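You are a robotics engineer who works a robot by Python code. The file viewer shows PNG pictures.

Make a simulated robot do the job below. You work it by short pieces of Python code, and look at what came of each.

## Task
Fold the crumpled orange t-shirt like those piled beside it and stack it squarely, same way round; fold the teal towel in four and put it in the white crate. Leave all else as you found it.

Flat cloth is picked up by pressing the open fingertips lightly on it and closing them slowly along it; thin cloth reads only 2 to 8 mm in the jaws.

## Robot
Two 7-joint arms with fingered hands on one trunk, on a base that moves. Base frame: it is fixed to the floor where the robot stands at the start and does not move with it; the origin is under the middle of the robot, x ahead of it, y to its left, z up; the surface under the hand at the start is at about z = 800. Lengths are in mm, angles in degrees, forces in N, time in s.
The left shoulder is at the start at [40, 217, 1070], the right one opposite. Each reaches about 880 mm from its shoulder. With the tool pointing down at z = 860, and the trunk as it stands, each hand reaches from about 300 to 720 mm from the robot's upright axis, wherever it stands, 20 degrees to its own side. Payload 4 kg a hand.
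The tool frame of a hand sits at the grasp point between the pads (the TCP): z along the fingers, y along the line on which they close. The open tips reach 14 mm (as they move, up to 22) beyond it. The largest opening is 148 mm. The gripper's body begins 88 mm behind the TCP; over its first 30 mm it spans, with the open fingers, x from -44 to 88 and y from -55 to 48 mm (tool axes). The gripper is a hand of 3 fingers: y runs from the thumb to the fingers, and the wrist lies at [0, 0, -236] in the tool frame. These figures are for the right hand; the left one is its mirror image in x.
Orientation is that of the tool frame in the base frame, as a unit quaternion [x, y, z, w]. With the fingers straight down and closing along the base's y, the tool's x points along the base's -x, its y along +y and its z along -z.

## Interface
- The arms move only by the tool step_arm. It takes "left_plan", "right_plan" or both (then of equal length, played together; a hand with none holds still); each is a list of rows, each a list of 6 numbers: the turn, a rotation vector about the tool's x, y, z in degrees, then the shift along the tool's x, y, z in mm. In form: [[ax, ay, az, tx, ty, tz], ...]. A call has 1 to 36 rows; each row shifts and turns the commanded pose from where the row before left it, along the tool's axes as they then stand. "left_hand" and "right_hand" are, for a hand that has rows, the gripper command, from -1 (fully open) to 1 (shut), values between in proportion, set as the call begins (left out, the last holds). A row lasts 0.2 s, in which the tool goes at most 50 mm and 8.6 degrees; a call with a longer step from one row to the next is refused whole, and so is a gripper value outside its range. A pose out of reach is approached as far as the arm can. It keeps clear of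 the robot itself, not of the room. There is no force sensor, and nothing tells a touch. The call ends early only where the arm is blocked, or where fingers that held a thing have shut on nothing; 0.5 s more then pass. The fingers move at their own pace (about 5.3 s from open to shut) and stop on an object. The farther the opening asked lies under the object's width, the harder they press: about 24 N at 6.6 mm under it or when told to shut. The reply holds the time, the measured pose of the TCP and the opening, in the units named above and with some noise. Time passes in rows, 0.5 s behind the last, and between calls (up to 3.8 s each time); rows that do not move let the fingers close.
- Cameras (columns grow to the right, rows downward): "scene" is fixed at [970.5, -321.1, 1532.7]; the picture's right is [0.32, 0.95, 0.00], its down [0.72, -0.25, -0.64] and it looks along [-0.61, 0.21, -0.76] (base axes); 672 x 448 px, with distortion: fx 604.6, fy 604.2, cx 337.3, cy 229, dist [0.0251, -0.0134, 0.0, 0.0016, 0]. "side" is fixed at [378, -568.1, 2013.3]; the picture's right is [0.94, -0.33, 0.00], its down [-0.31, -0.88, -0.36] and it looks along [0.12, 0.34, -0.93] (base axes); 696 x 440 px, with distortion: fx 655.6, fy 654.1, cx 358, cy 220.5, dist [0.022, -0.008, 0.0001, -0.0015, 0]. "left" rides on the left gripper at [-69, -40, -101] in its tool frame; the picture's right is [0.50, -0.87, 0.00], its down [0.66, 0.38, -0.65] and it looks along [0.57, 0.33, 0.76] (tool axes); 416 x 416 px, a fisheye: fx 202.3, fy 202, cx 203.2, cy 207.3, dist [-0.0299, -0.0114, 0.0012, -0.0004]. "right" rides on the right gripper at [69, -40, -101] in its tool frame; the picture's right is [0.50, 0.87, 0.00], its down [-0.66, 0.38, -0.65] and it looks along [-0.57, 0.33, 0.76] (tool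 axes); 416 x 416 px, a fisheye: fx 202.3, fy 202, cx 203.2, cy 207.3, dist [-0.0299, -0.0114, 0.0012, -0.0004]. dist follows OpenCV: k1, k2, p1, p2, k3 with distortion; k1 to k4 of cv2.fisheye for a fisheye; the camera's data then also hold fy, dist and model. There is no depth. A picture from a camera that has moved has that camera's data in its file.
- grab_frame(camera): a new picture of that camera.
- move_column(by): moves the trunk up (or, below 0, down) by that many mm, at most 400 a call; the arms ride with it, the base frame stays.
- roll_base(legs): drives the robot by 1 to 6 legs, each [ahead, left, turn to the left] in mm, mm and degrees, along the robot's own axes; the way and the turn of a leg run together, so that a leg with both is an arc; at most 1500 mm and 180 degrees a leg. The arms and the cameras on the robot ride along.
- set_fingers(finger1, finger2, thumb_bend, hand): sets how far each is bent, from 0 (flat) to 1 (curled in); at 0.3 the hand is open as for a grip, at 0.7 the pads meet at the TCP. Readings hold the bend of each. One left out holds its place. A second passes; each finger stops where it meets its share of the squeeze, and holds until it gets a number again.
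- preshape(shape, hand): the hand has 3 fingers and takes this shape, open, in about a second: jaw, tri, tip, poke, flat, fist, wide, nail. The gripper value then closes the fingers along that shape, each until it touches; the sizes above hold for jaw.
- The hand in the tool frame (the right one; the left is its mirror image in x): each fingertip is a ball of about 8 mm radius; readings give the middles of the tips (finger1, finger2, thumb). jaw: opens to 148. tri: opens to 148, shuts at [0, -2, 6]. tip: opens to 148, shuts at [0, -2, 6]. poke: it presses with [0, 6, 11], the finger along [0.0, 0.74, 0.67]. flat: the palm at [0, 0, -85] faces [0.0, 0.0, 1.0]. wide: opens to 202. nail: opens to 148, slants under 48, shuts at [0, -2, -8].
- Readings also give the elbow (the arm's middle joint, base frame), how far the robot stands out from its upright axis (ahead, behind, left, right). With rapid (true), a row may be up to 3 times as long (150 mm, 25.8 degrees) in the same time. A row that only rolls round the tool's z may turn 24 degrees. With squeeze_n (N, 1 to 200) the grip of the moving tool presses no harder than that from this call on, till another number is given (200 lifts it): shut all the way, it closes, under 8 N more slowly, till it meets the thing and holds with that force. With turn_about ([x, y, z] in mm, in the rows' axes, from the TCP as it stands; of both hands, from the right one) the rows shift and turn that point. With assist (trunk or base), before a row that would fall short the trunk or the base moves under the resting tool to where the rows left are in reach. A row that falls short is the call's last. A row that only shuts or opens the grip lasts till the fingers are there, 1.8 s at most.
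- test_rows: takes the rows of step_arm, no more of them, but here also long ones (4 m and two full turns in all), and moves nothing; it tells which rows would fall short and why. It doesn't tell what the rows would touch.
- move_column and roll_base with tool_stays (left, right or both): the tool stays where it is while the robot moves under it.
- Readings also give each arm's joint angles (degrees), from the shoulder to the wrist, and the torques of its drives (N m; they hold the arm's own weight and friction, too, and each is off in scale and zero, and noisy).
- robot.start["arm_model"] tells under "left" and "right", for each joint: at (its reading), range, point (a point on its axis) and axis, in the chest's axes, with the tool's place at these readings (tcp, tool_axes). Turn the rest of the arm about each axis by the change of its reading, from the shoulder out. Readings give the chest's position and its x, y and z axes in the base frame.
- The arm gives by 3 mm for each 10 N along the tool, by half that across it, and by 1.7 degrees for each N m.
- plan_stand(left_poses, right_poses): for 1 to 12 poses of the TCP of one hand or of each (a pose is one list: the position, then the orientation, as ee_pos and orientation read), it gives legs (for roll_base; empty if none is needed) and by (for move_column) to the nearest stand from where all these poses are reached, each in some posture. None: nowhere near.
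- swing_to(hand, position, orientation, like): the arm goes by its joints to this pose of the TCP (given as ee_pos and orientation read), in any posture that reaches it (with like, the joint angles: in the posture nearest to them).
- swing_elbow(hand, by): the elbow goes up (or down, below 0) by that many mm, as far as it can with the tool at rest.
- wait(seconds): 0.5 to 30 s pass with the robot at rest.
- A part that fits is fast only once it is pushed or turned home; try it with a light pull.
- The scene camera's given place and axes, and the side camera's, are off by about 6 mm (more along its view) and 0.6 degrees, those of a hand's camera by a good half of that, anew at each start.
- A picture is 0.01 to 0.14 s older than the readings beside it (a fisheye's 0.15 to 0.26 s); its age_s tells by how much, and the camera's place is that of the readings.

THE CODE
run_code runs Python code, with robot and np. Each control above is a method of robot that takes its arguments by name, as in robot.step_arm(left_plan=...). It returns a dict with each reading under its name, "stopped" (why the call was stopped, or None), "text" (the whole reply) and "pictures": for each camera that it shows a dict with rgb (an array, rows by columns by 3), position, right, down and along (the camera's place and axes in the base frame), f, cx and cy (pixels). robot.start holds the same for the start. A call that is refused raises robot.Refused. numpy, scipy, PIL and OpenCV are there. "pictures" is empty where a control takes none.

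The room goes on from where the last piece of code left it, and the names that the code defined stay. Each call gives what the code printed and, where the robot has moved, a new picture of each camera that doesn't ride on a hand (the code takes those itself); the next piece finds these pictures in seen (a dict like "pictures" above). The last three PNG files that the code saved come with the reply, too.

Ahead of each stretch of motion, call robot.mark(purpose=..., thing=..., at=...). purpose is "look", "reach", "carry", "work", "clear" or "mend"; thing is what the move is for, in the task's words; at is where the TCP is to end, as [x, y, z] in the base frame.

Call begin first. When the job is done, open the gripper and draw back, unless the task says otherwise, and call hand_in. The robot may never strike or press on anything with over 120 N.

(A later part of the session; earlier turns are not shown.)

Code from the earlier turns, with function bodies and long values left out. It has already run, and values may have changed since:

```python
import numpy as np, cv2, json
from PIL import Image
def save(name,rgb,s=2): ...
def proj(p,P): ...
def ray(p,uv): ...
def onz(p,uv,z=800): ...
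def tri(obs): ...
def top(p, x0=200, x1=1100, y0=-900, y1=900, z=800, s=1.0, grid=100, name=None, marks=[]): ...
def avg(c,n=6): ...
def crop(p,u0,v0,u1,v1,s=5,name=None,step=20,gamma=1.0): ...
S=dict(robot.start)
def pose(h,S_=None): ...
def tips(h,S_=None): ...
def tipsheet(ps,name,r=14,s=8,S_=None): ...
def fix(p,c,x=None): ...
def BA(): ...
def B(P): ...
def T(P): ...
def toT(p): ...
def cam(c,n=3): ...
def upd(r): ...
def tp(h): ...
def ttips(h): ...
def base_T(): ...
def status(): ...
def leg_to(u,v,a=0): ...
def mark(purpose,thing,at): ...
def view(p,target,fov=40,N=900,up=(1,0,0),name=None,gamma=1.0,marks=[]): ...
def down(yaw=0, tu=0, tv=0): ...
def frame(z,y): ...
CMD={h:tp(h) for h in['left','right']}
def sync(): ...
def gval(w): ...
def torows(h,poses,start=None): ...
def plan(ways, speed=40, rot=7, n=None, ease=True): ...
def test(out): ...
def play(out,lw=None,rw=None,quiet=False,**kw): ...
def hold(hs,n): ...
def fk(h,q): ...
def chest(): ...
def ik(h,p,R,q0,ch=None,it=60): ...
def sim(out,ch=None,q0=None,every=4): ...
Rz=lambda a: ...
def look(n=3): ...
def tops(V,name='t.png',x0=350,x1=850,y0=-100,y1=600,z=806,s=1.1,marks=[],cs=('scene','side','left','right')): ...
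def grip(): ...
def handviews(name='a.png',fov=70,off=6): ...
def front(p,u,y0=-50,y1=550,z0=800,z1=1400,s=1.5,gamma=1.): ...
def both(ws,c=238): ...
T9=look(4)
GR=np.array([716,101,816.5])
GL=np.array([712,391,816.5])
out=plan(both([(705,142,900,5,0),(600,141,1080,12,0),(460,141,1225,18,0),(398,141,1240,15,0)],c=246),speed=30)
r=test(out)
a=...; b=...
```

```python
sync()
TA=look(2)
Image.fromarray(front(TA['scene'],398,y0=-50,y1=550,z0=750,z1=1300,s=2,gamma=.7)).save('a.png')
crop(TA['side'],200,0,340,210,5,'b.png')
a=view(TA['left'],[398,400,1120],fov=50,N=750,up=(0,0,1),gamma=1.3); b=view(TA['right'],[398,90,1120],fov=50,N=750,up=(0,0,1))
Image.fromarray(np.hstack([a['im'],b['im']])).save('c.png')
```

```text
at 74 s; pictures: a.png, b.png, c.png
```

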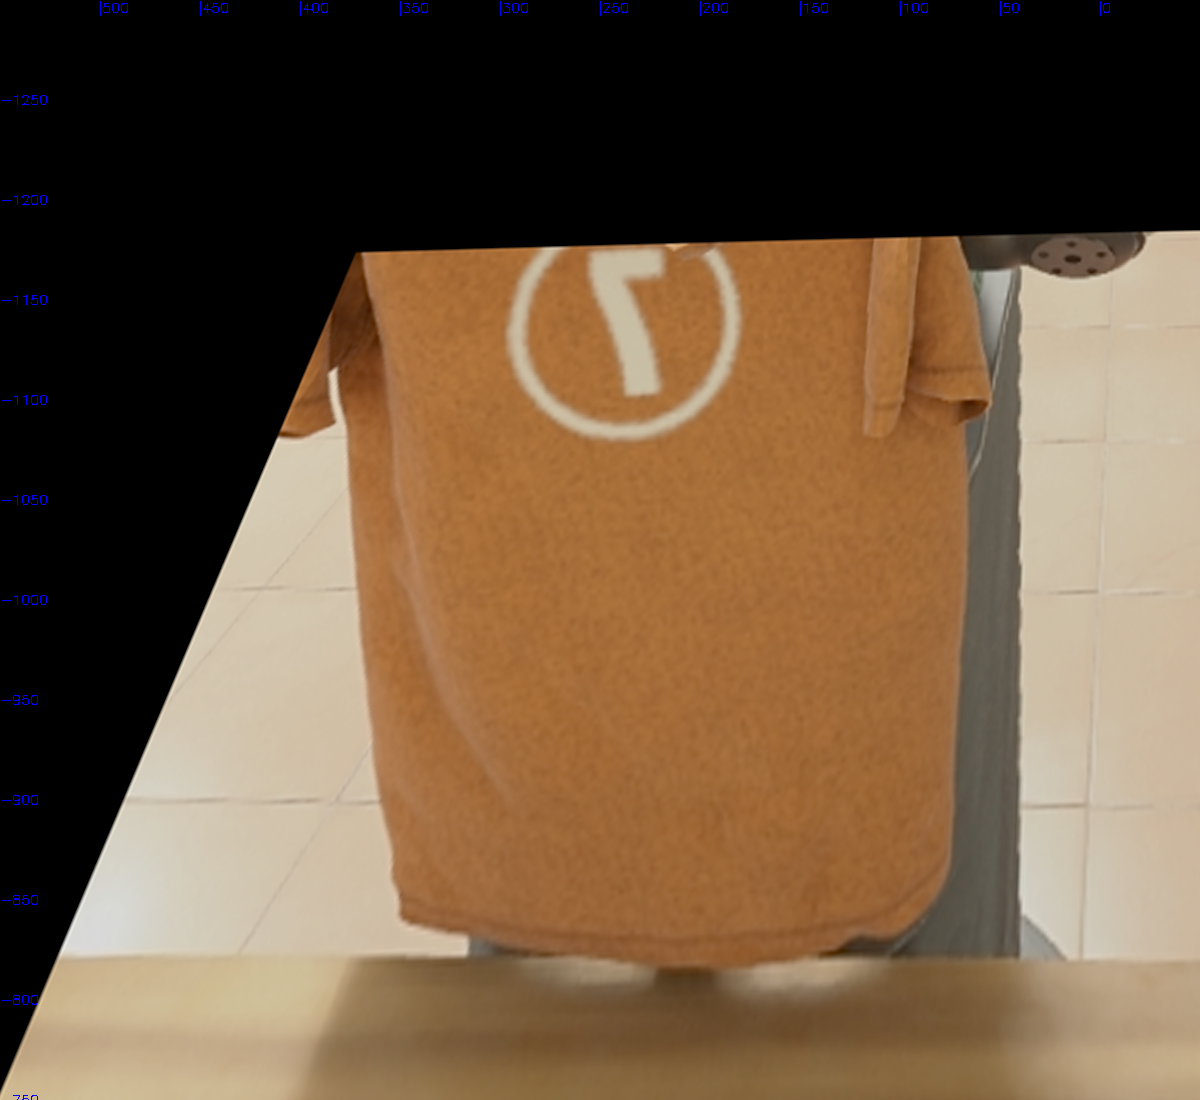

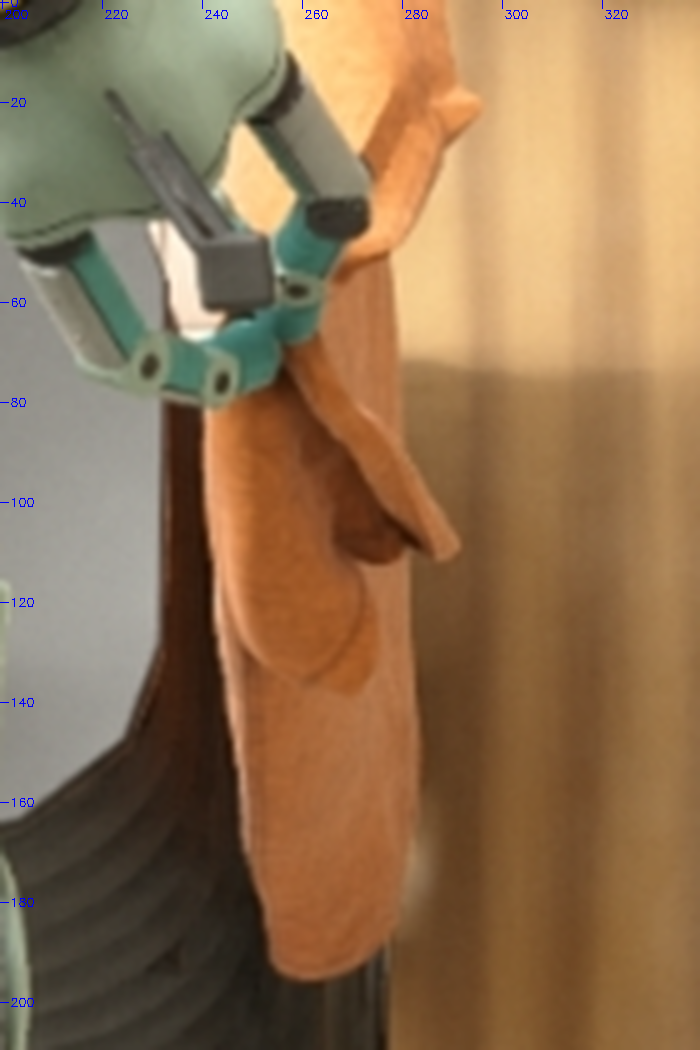

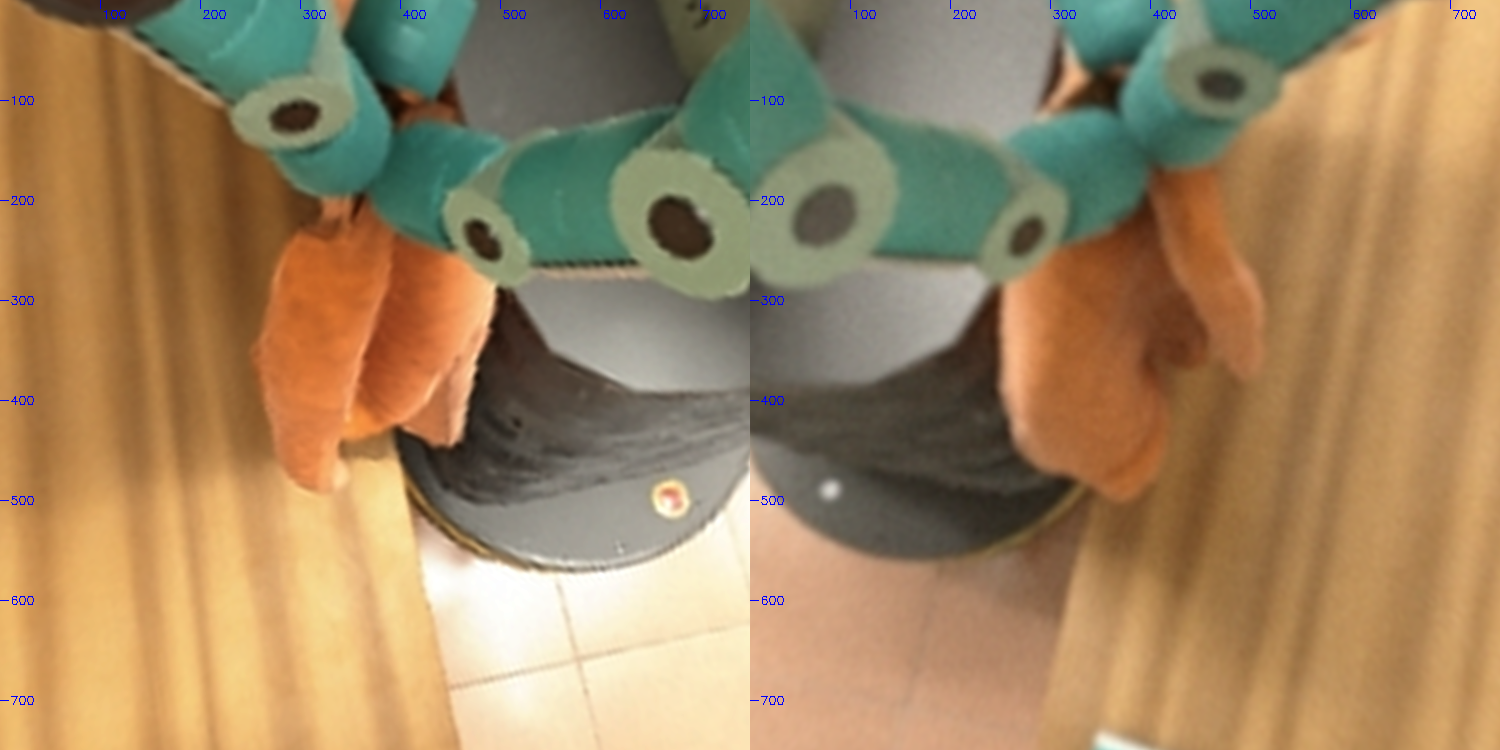

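```python
def both2(ws,c=246):
    return {'right':[([u,c-h,z],down(90-dy,tu,0)) for u,h,z,tu,dy in ws],'left':[([u,c+h,z],down(90+dy,tu,0)) for u,h,z,tu,dy in ws]}
mark('work','orange t-shirt',[770,105,826])
out=plan(both2([(370,141,1205,10,5),(385,141,1130,6,15),(540,141,1000,6,30),(690,141,895,10,30),(770,141,826,13,20)]),speed=26)
sim(out,every=6); r=test(out)
if 'every row is in reach' in r['text']:
    play(out); grip()
    TB=look(); tops(TB,z=808)
```

```text
right 5 [ 393.  105. 1114.] [ 124   35  -71  120 -101  135   62] e 0 elb [ 382. -158. 1254.] wr [ 368.  105. 1349.]
right 11 [ 515.  105. 1018.] [ 111   35  -83  112 -116  125   64] e 0 elb [ 419. -157. 1186.] wr [ 491.  105. 1252.]
right 17 [642. 105. 930.] [ 100   30  -89   91 -125  112   55] e 0 elb [ 452. -126. 1130.] wr [ 606.  105. 1163.]
right 23 [761. 105. 835.] [  90   18  -91   59 -127   95   35] e 0 elb [ 481.  -56. 1069.] wr [ 709.  105. 1065.]
right 24 [770. 105. 826.] [  89   17  -91   55 -126   94   32] e 0 elb [ 483.  -47. 1064.] wr [ 717.  105. 1056.]
left 5 [ 393.  387. 1114.] [135  37 -86 120 -90 120  62] e 0 elb [ 332.  658. 1291.] wr [ 368.  387. 1349.]
left 11 [ 515.  387. 1018.] [ 121   35  -97  111 -103  109   67] e 0 elb [ 389.  646. 1230.] wr [ 491.  387. 1252.]
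left 17 [642. 387. 930.] [ 109   28 -103   90 -111   98   59] e 0 elb [ 437.  609. 1171.] wr [ 606.  387. 1163.]
left 23 [761. 387. 835.] [  96   16 -105   57 -112   86   37] e 0 elb [ 475.  537. 1097.] wr [ 709.  387. 1065.]
left 24 [770. 387. 826.] [  94   15 -105   53 -111   85   34] e 0 elb [ 478.  528. 1089.] wr [ 717.  387. 1056.]
25 rows: every row is in reach
left fingertips at the last pose, as now bent (base frame): [[844.0, 150.0, 818.0], [845.0, 134.0, 824.0], [855.0, 145.0, 822.0]]
right fingertips at the last pose, as now bent (base frame): [[757.0, -129.0, 819.0], [770.0, -112.0, 822.0], [771.0, -127.0, 822.0]]
t 79.3 stopped None base [ 75.9 242.6   0.6] chest z 1068.5
left [770.8 389.5 826.5] z [ 0.23  0.   -0.97] y [-0.91 -0.35 -0.21] w 0.9 q [95, 16, -104, 57, -112, 85, 36] elb [ 476.  537. 1093.]
right [770.3 105.5 826.3] z [ 0.23 -0.   -0.97] y [-0.92  0.34 -0.21] w 3.7 q [90, 18, -92, 58, -127, 94, 34] elb [ 482.  -55. 1067.]
right err [0.3 0.5 0.3] 0.3
left err [0.8 2.5 0.5] 0.3
left [[-6.5, 8.8, 6.7], [11.0, 7.6, 3.5], [-0.4, -3.1, 5.9]] [0.69, 0.69, 0.7] 0.9
right [[9.9, 6.8, 4.8], [-11.6, 6.9, 4.3], [-1.0, -2.8, 4.9]] [0.68, 0.68, 0.7] 3.7
at 80 s; pictures: scene, side, t.png
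```

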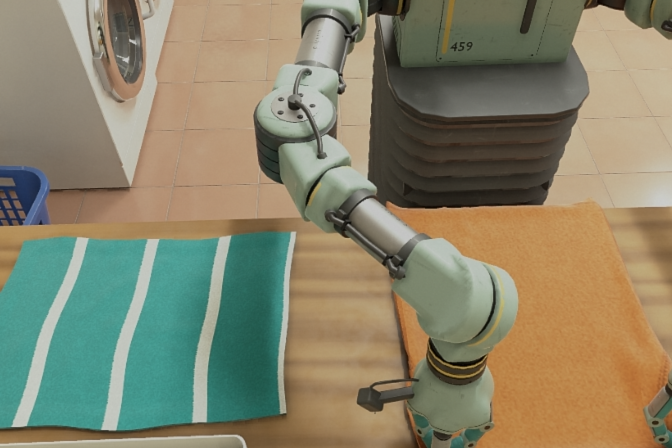

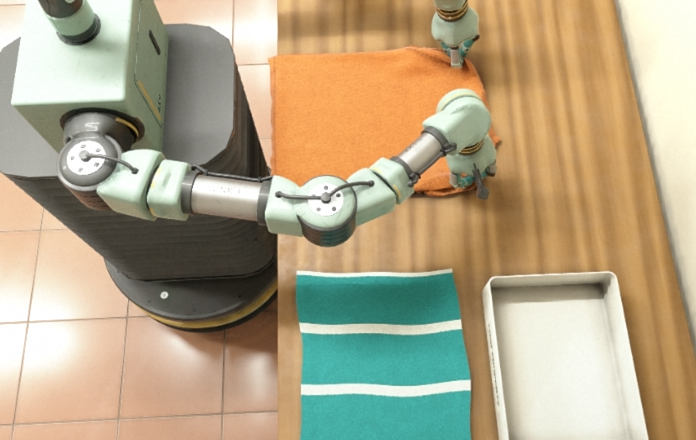

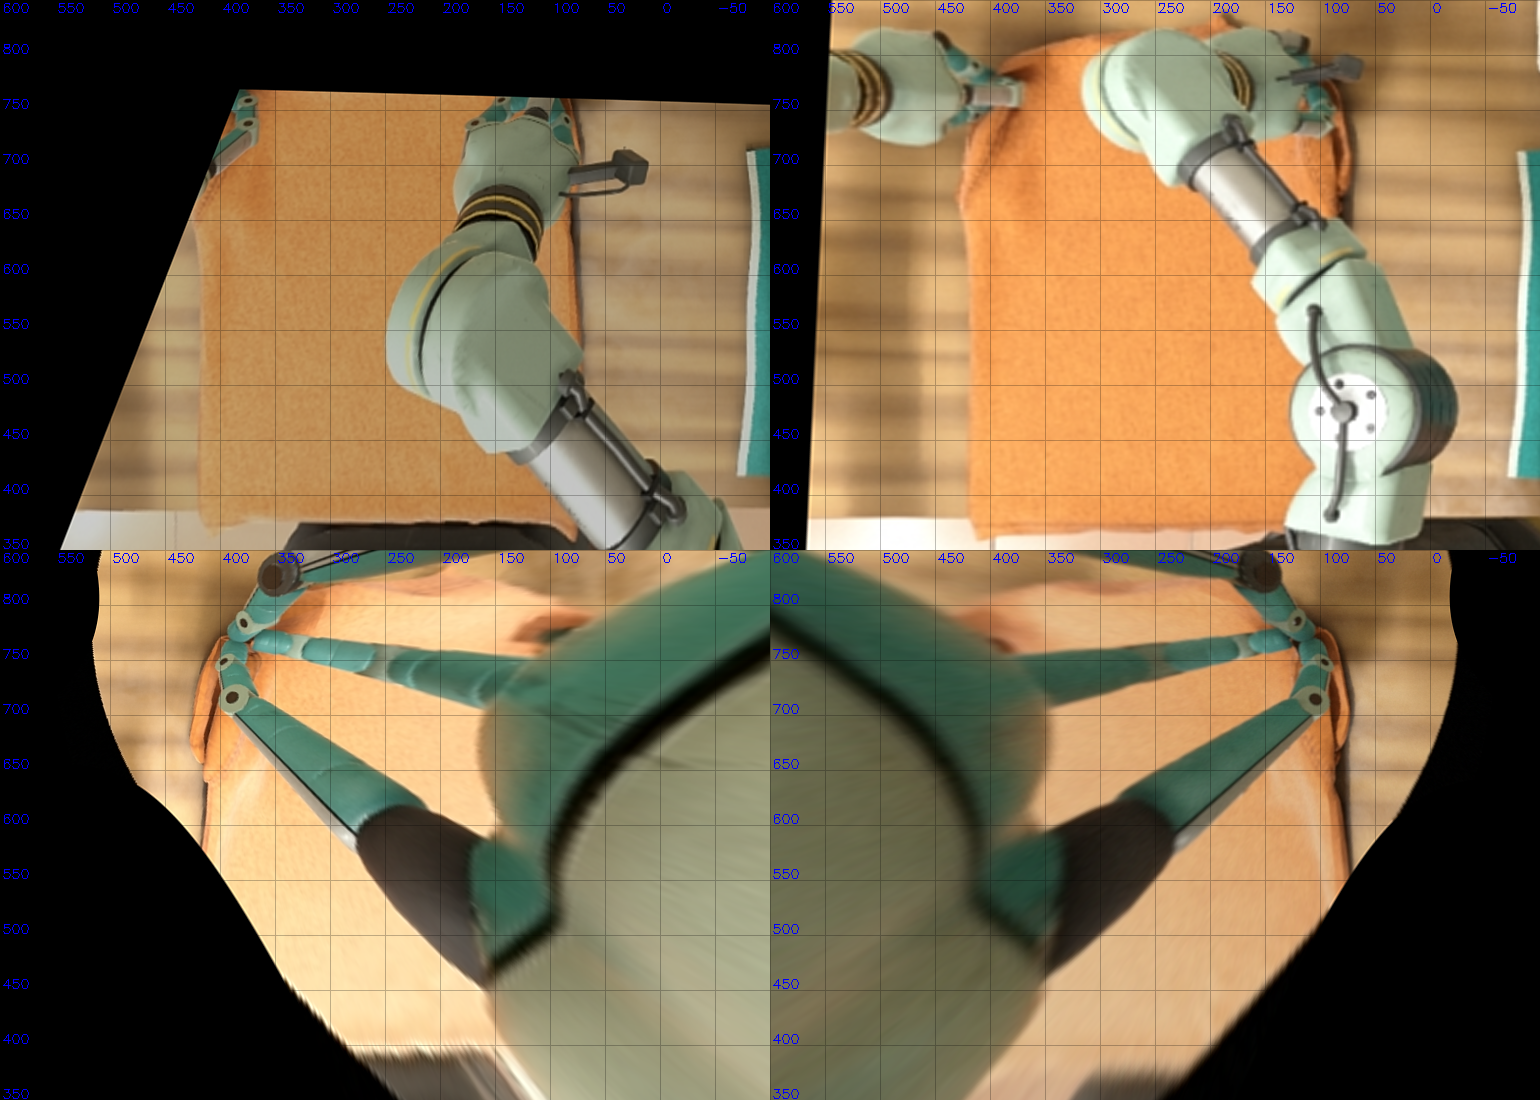

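```python
TB=look(5)
a=top(TB['left'],600,820,330,490,z=812,s=4.2,grid=50); b=top(TB['right'],600,820,10,170,z=812,s=4.2,grid=50)
Image.fromarray((255*(np.hstack([a,b])/255.)**1.5).astype(np.uint8)).save('a.png')
crop(TB['side'],380,130,510,210,9,'b.png')
crop(TB['side'],370,20,510,100,9,'c.png')
```

```text
at 85 s; pictures: a.png, b.png, c.png
```

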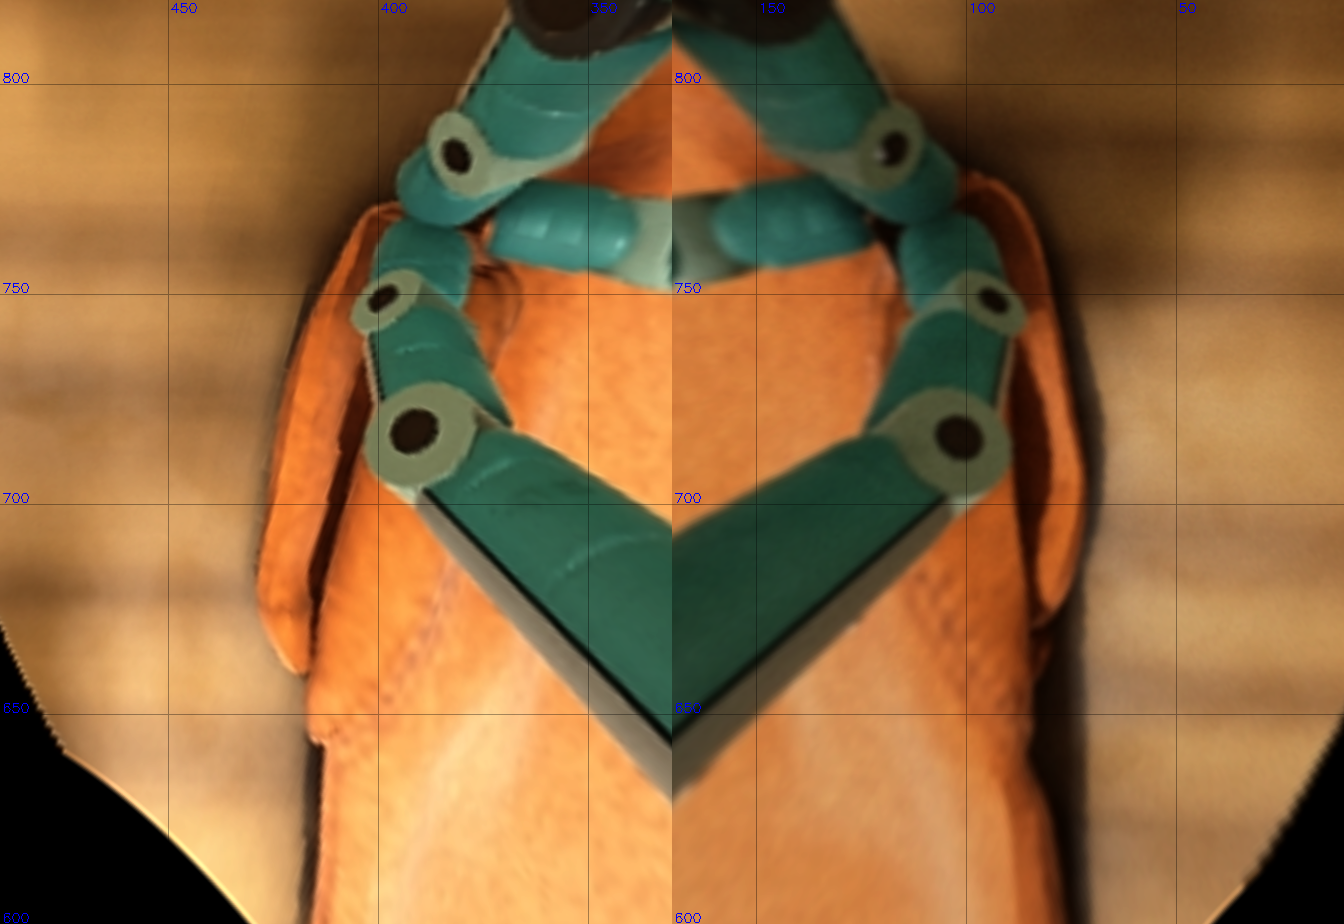

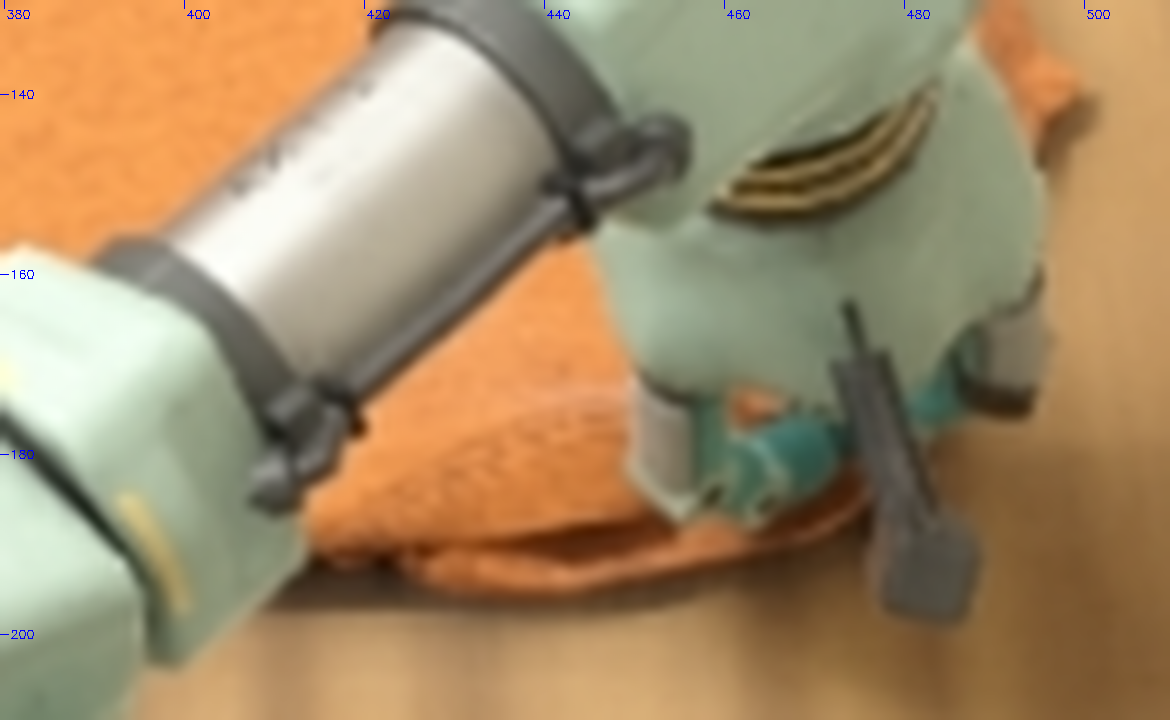

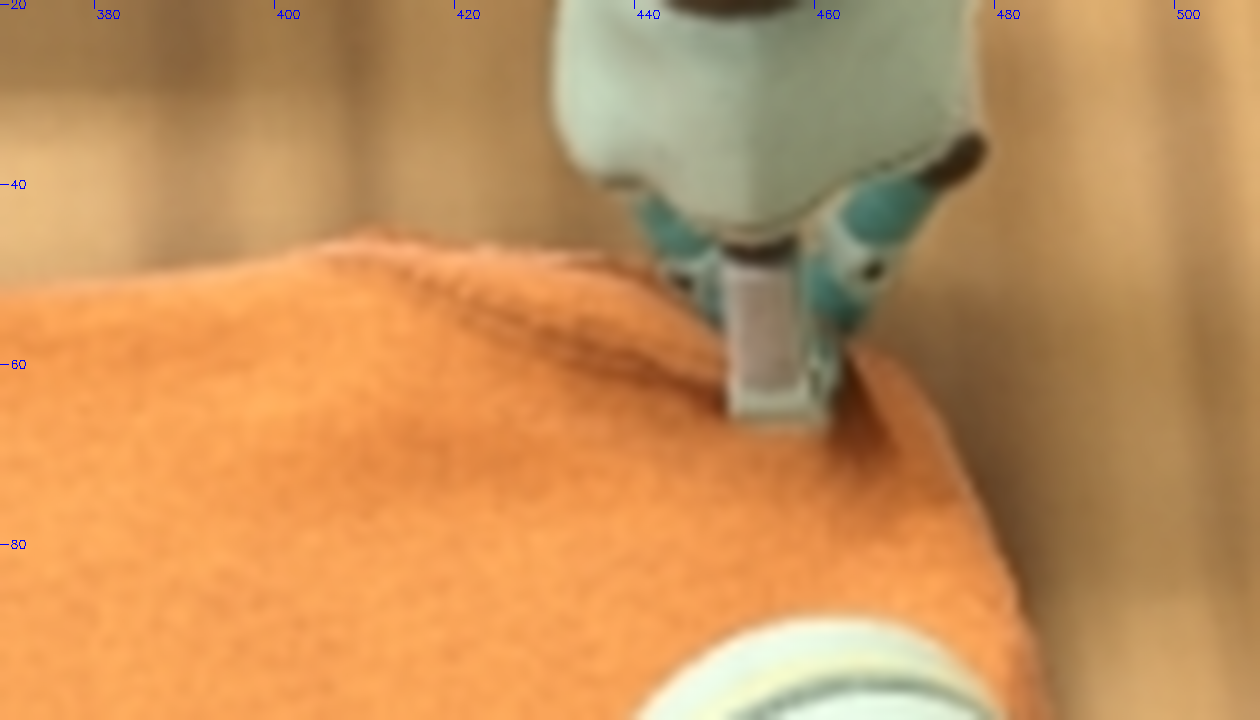

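```python
mark('reach','orange t-shirt',[690,66,818])
RSR=down(112,0,8); RSL=down(58,0,-8)
o1=hold(['left','right'],4)
o2=plan({'right':[(CMD['right'][0]+[-10,-3,42],None),([692,58,885],RSR)],'left':[(CMD['left'][0]+[-10,3,42],None),([686,438,885],RSL)]},speed=25)
out={h:o1[h]+o2[h] for h in o1}
play(out,lw=30,rw=30); grip()
TC=look(5); tops(TC,z=810)
a=top(TC['left'],600,820,330,490,z=812,s=4.2,grid=50); b=top(TC['right'],600,820,10,170,z=812,s=4.2,grid=50)
Image.fromarray((255*(np.hstack([a,b])/255.)**1.5).astype(np.uint8)).save('a.png')
```

```text
t 88.9 stopped None base [ 75.9 242.6   0.6] chest z 1068.4
left [686.5 439.6 885.9] z [ 0.01 -0.14 -0.99] y [-0.85  0.52 -0.08] w 31.1 q [103, 30, -106, 70, -99, 96, -24] elb [ 441.  619. 1138.]
right [692.4  58.7 885. ] z [-0.    0.14 -0.99] y [-0.93 -0.37 -0.05] w 31.1 q [98, 30, -95, 70, -110, 104, -15] elb [ 454. -129. 1111.]
left err [0.5 1.6 0.9] 0.4
right err [ 0.4  0.7 -0. ] 0.2
left [[-19.8, 10.9, 5.7], [20.2, 11.8, 6.1], [0.3, -22.2, 6.2]] [0.62, 0.62, 0.62] 31.1
right [[21.4, 12.8, 6.6], [-20.5, 10.9, 5.8], [-0.1, -22.5, 6.7]] [0.62, 0.62, 0.62] 31.1
at 89 s; pictures: scene, side, t.png, a.png
```

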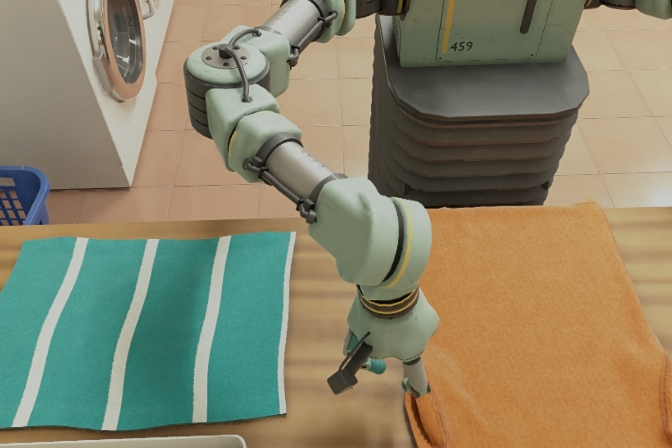

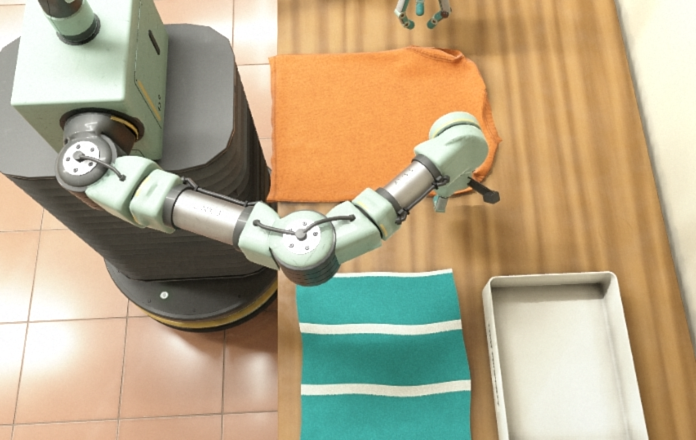

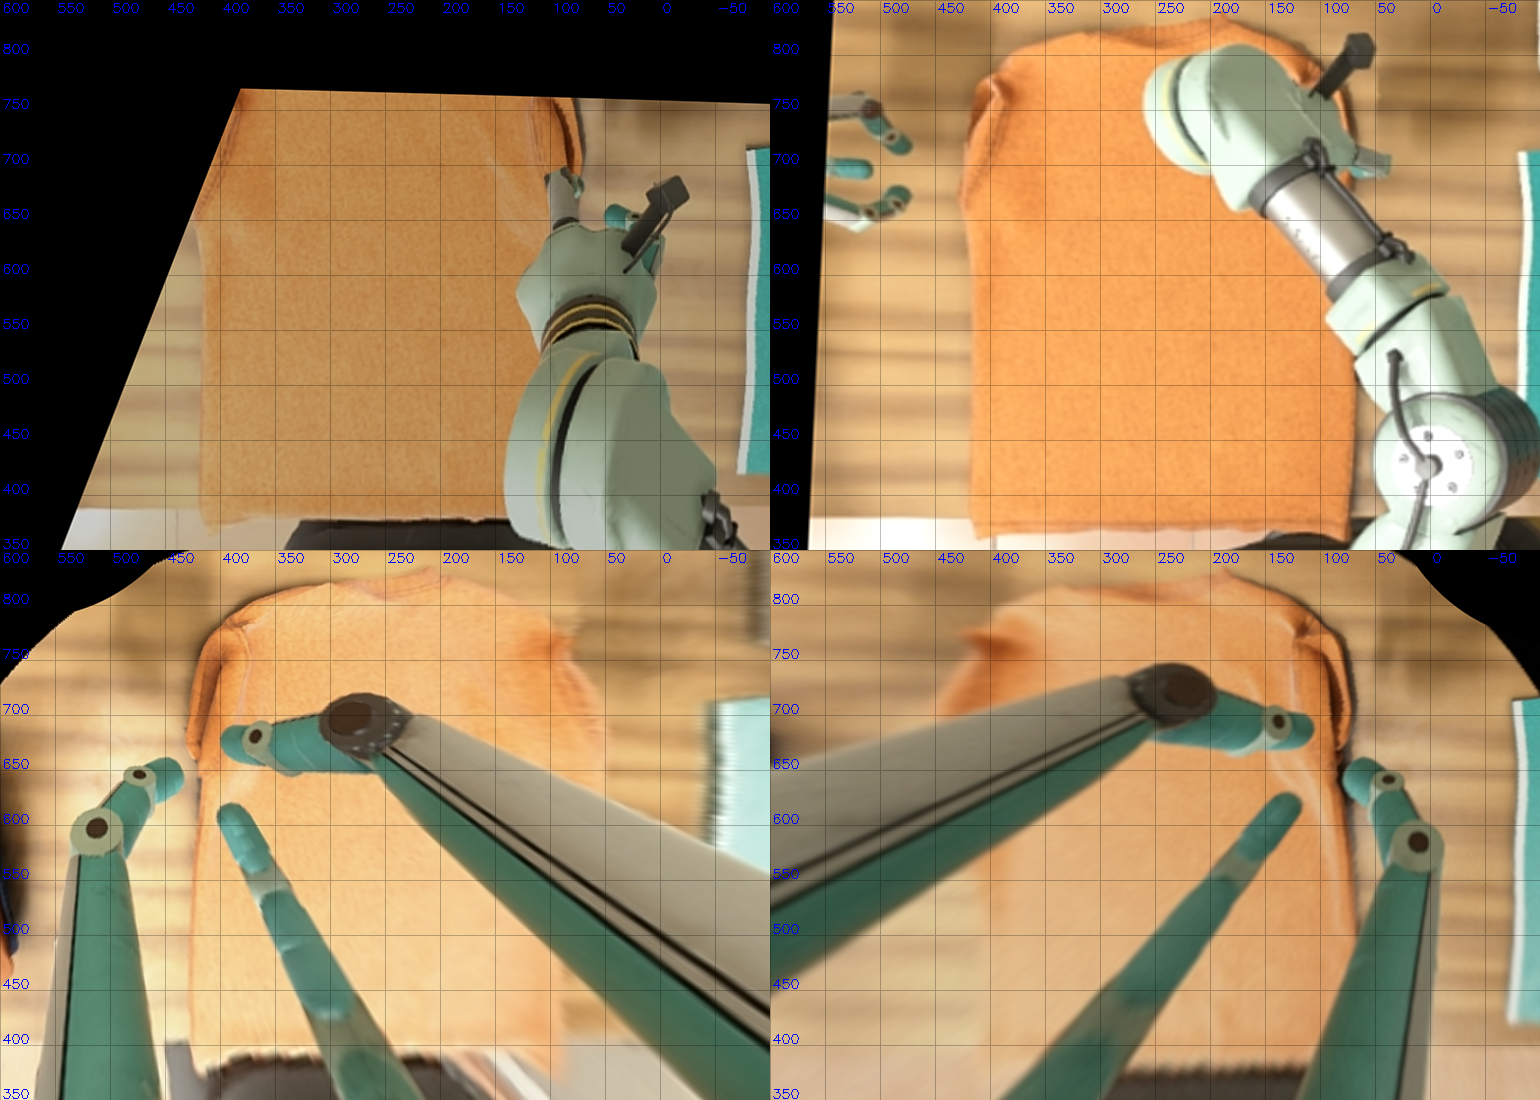

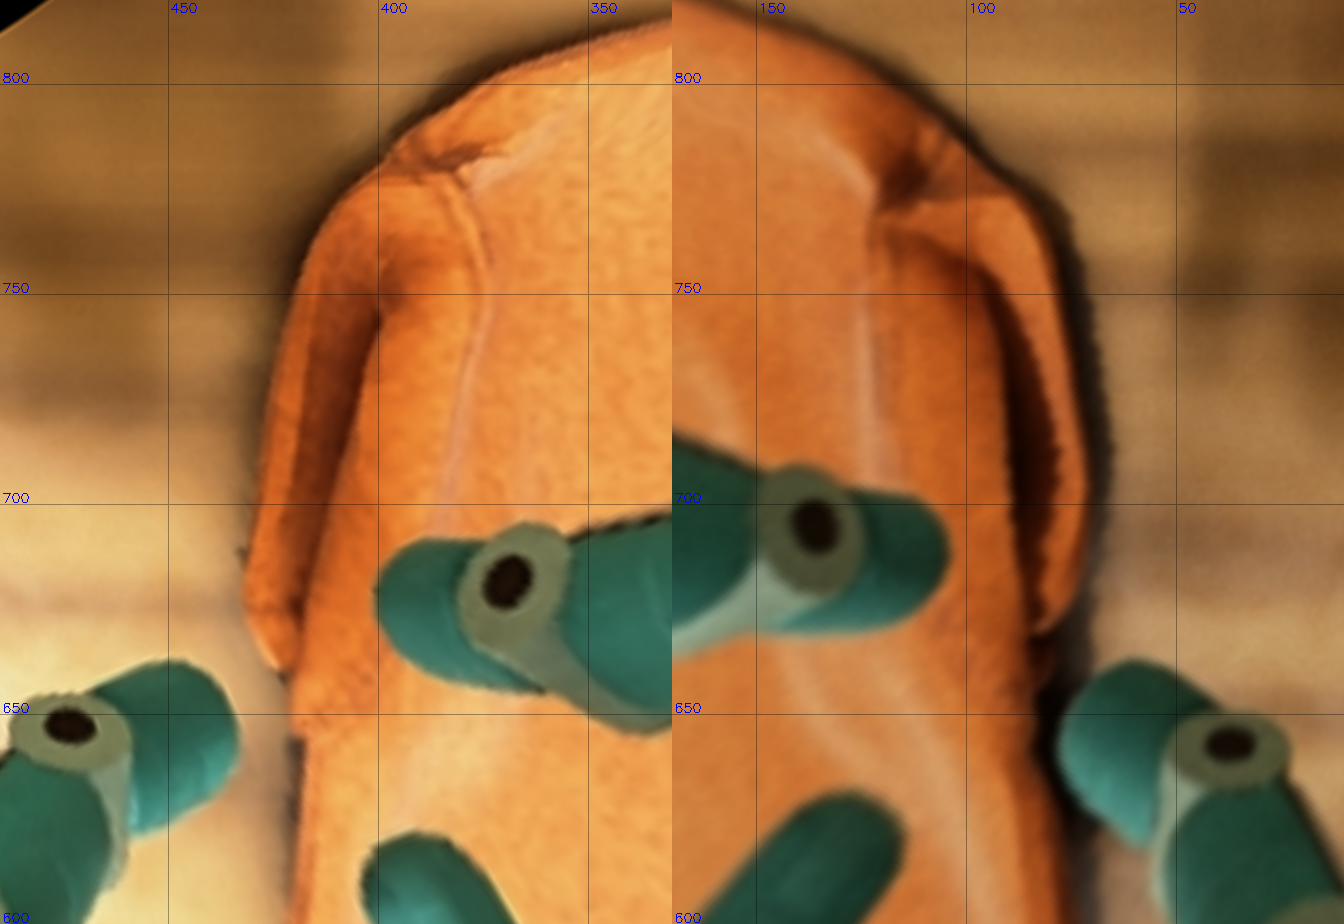

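```python
RSR=down(121,0,4); RSL=down(50,0,-4)
def tipsat(h,p,R): return p+R.apply(np.array(S[h+'_fingertips']))
GR=np.array([701,68,817.5]); GL=np.array([698,433,817.5])
print(tipsat('right',GR,RSR).round(1),tipsat('left',GL,RSL).round(1))
mark('reach','orange t-shirt',GR)
play(plan({'right':[(GR+[-2,-3,28],RSR),(GR,RSR)],'left':[(GL+[-2,2,28],RSL),(GL,RSL)]},speed=20))
handviews('a.png')
out={'right':[(GR+np.array([0,-1.5,0])*k,RSR) for k in range(1,8)],'left':[(GL+np.array([0.3,1.5,0])*k,RSL) for k in range(1,8)]}
play(out,lw=0,rw=0)
grip(); handviews('b.png')
```

```text
[[701.1  43.6 809.2]
 [681.1  80.3 812.5]
 [720.2  80.1 811.6]] [[702.4 454.7 810.3]
 [676.  424.7 812. ]
 [714.8 418.1 812.3]]
t 90.4 stopped None base [ 75.9 242.6   0.6] chest z 1068.5
left [698.7 434.8 819.3] z [ 0.   -0.07 -1.  ] y [-0.77  0.64 -0.04] w 31.1 q [97, 26, -108, 66, -102, 91, -30] elb [ 457.  595. 1104.]
right [701.6  68.3 818.1] z [ 0.    0.07 -1.  ] y [-0.86 -0.52 -0.04] w 31.1 q [92, 26, -97, 67, -113, 99, -21] elb [ 466. -107. 1079.]
right err [0.6 0.3 0.6] 0.2
left err [0.7 1.8 1.8] 0.2
t 92.5 stopped None base [ 75.9 242.6   0.6] chest z 1069.7
left [701.  444.6 818.3] z [ 0.   -0.07 -1.  ] y [-0.77  0.64 -0.04] w 0.0 q [97, 26, -108, 65, -102, 91, -31] elb [ 456.  599. 1103.]
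right [701.8  57.7 818. ] z [ 0.    0.07 -1.  ] y [-0.86 -0.51 -0.04] w 0.0 q [91, 28, -96, 67, -115, 100, -22] elb [ 464. -114. 1075.]
right err [0.8 0.2 0.5] 0.1
left err [0.9 1.1 0.8] 0.3
left [[-7.7, 4.8, 6.2], [6.8, 4.7, 5.6], [-0.2, -6.1, 5.9]] [0.7, 0.7, 0.7] 0.0
right [[4.6, 4.0, 8.0], [-5.3, 3.7, 8.2], [-0.2, -3.5, 7.5]] [0.7, 0.7, 0.7] 0.0
at 92 s; pictures: scene, side, a.png, b.png
```

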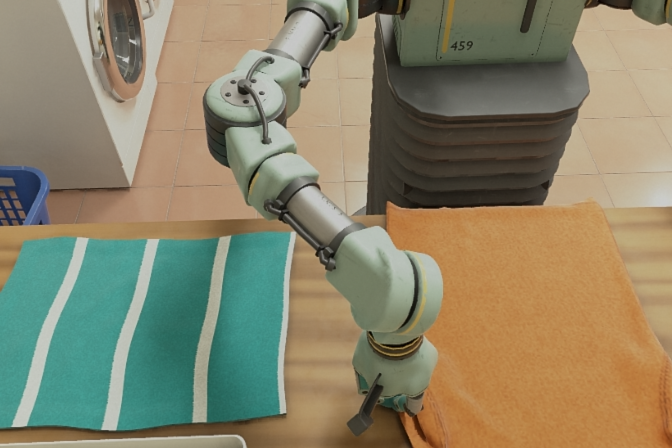

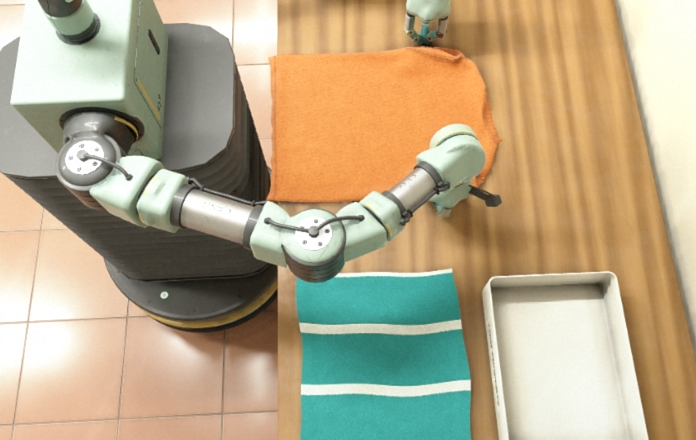

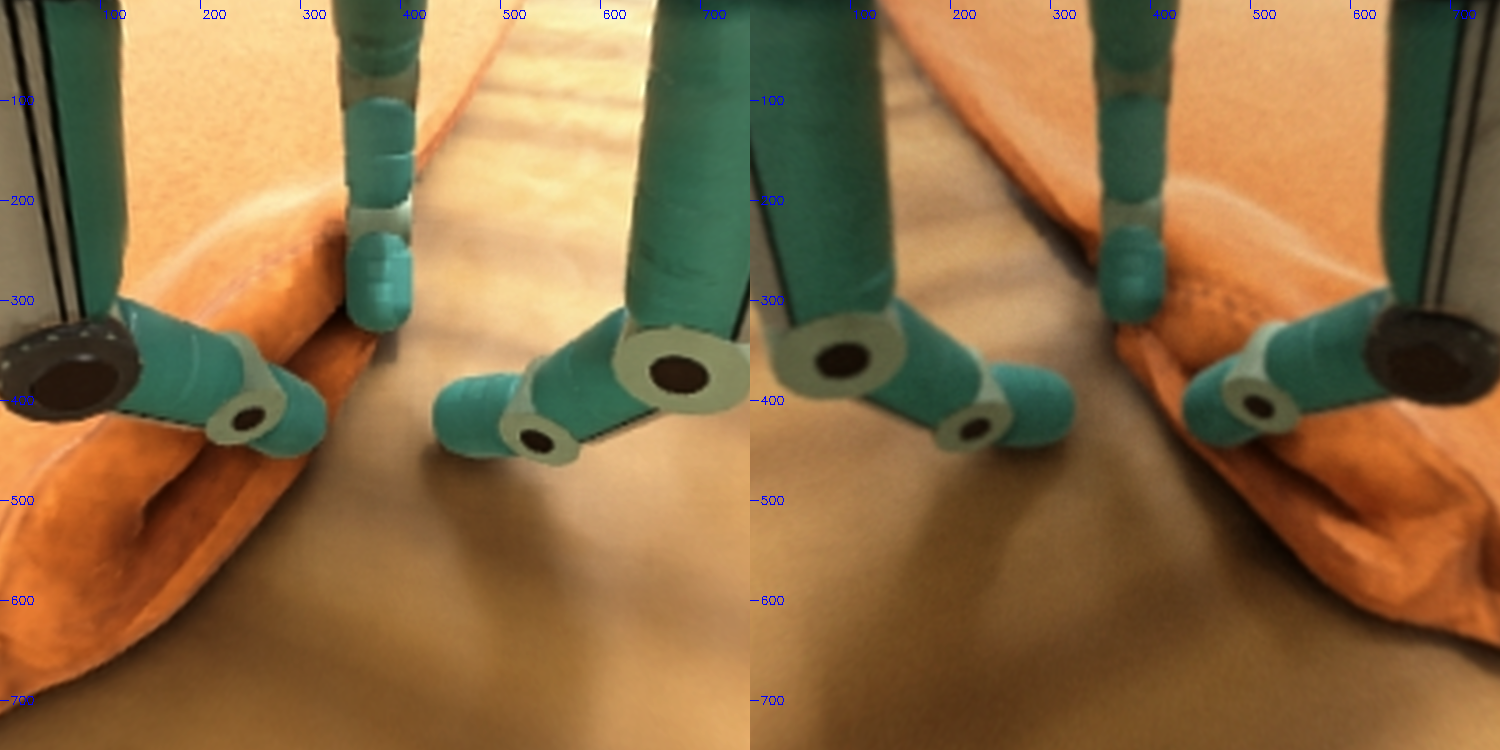

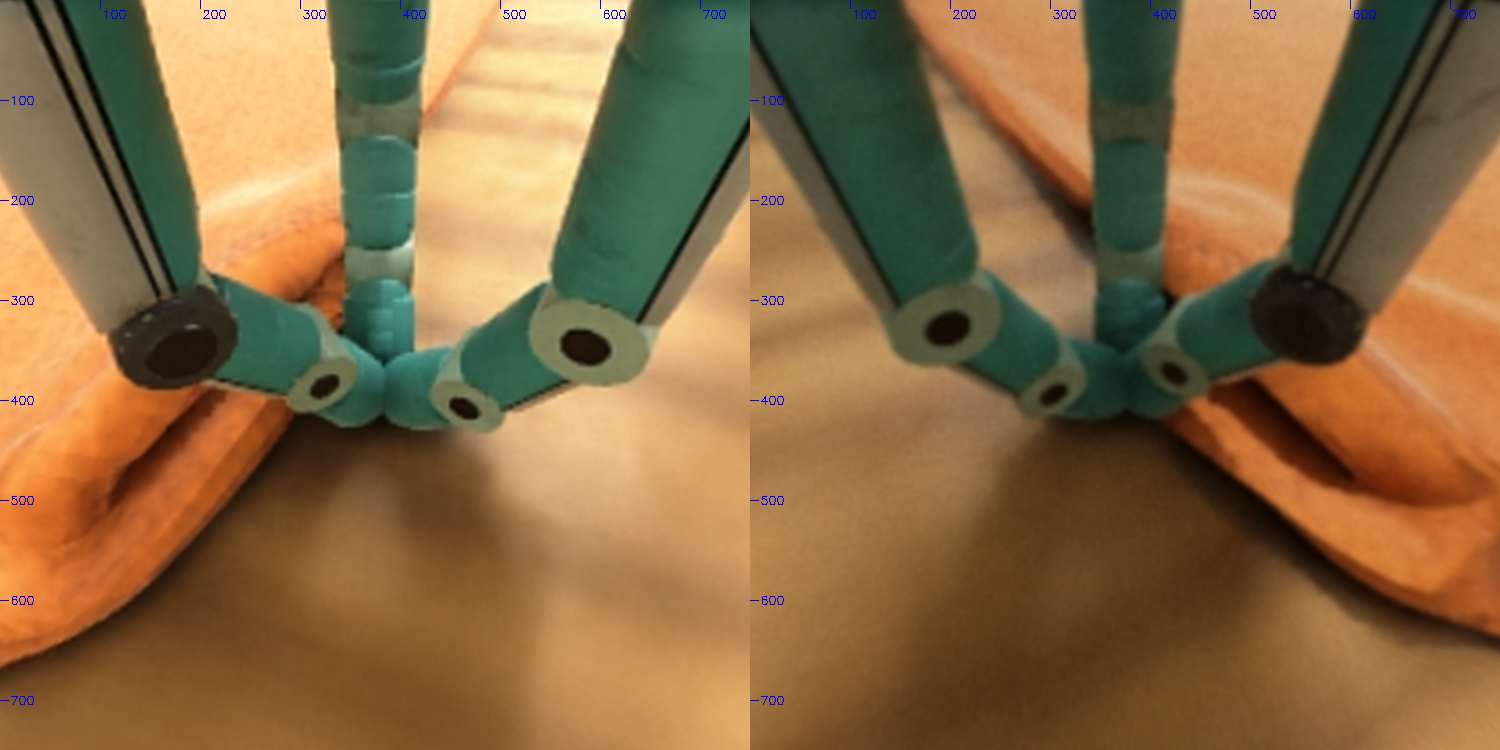

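```python
RSR=down(121,0,1); RSL=down(50,0,-1)
GR=np.array([701,66,813.5]); GL=np.array([699,433,813.])
mark('mend','orange t-shirt',GR)
pr,pl=CMD['right'][0],CMD['left'][0]
out=plan({'right':[(pr+[0,0,16],RSR),(GR+[0,0,22],RSR),(GR,RSR)],'left':[(pl+[0,0,16],RSL),(GL+[0,0,22],RSL),(GL,RSL)]},n=8)
play(out,lw=30,rw=30)
print(ttips('left').round(1),ttips('right').round(1))
handviews('a.png')
play(hold(['left','right'],2),lw=0,rw=0)
grip(); handviews('b.png')
```

```text
t 94.8 stopped None base [ 75.9 242.6   0.6] chest z 1069.7
left [699.3 434.2 816.2] z [ 0.   -0.02 -1.  ] y [-0.77  0.64 -0.01] w 30.4 q [98, 24, -110, 66, -104, 92, -29] elb [ 462.  585. 1106.]
right [700.8  66.5 816.8] z [-0.    0.02 -1.  ] y [-0.86 -0.52 -0.01] w 30.1 q [92, 25, -97, 66, -116, 101, -21] elb [ 469.  -99. 1079.]
right err [-0.2  0.5  3.3] 0.2
left err [0.3 1.2 3.2] 0.4
[[703.6 457.5 810.3]
 [678.1 426.3 809.6]
 [716.7 419.5 810.8]] [[700.9  43.1 810.5]
 [681.9  77.4 811.7]
 [721.4  78.6 811.2]]
t 97.2 stopped None base [ 75.9 242.6   0.6] chest z 1069.7
left [700.1 433.7 816.7] z [ 0.   -0.02 -1.  ] y [-0.77  0.64 -0.01] w 0.0 q [98, 24, -110, 65, -103, 92, -29] elb [ 462.  584. 1106.]
right [701.4  67.4 816.4] z [ 0.    0.02 -1.  ] y [-0.86 -0.52 -0.01] w 0.0 q [92, 25, -97, 66, -116, 101, -21] elb [ 470.  -99. 1078.]
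left err [1.1 0.7 3.7] 0.4
right err [0.4 1.4 2.9] 0.4
left [[-4.3, 3.8, 6.7], [6.7, 6.1, 5.8], [0.3, -5.0, 6.2]] [0.71, 0.69, 0.7] 0.0
right [[7.5, 6.2, 6.4], [-9.8, 7.1, 4.9], [-0.1, -5.5, 5.3]] [0.69, 0.69, 0.7] 0.0
at 97 s; pictures: scene, side, a.png, b.png
```

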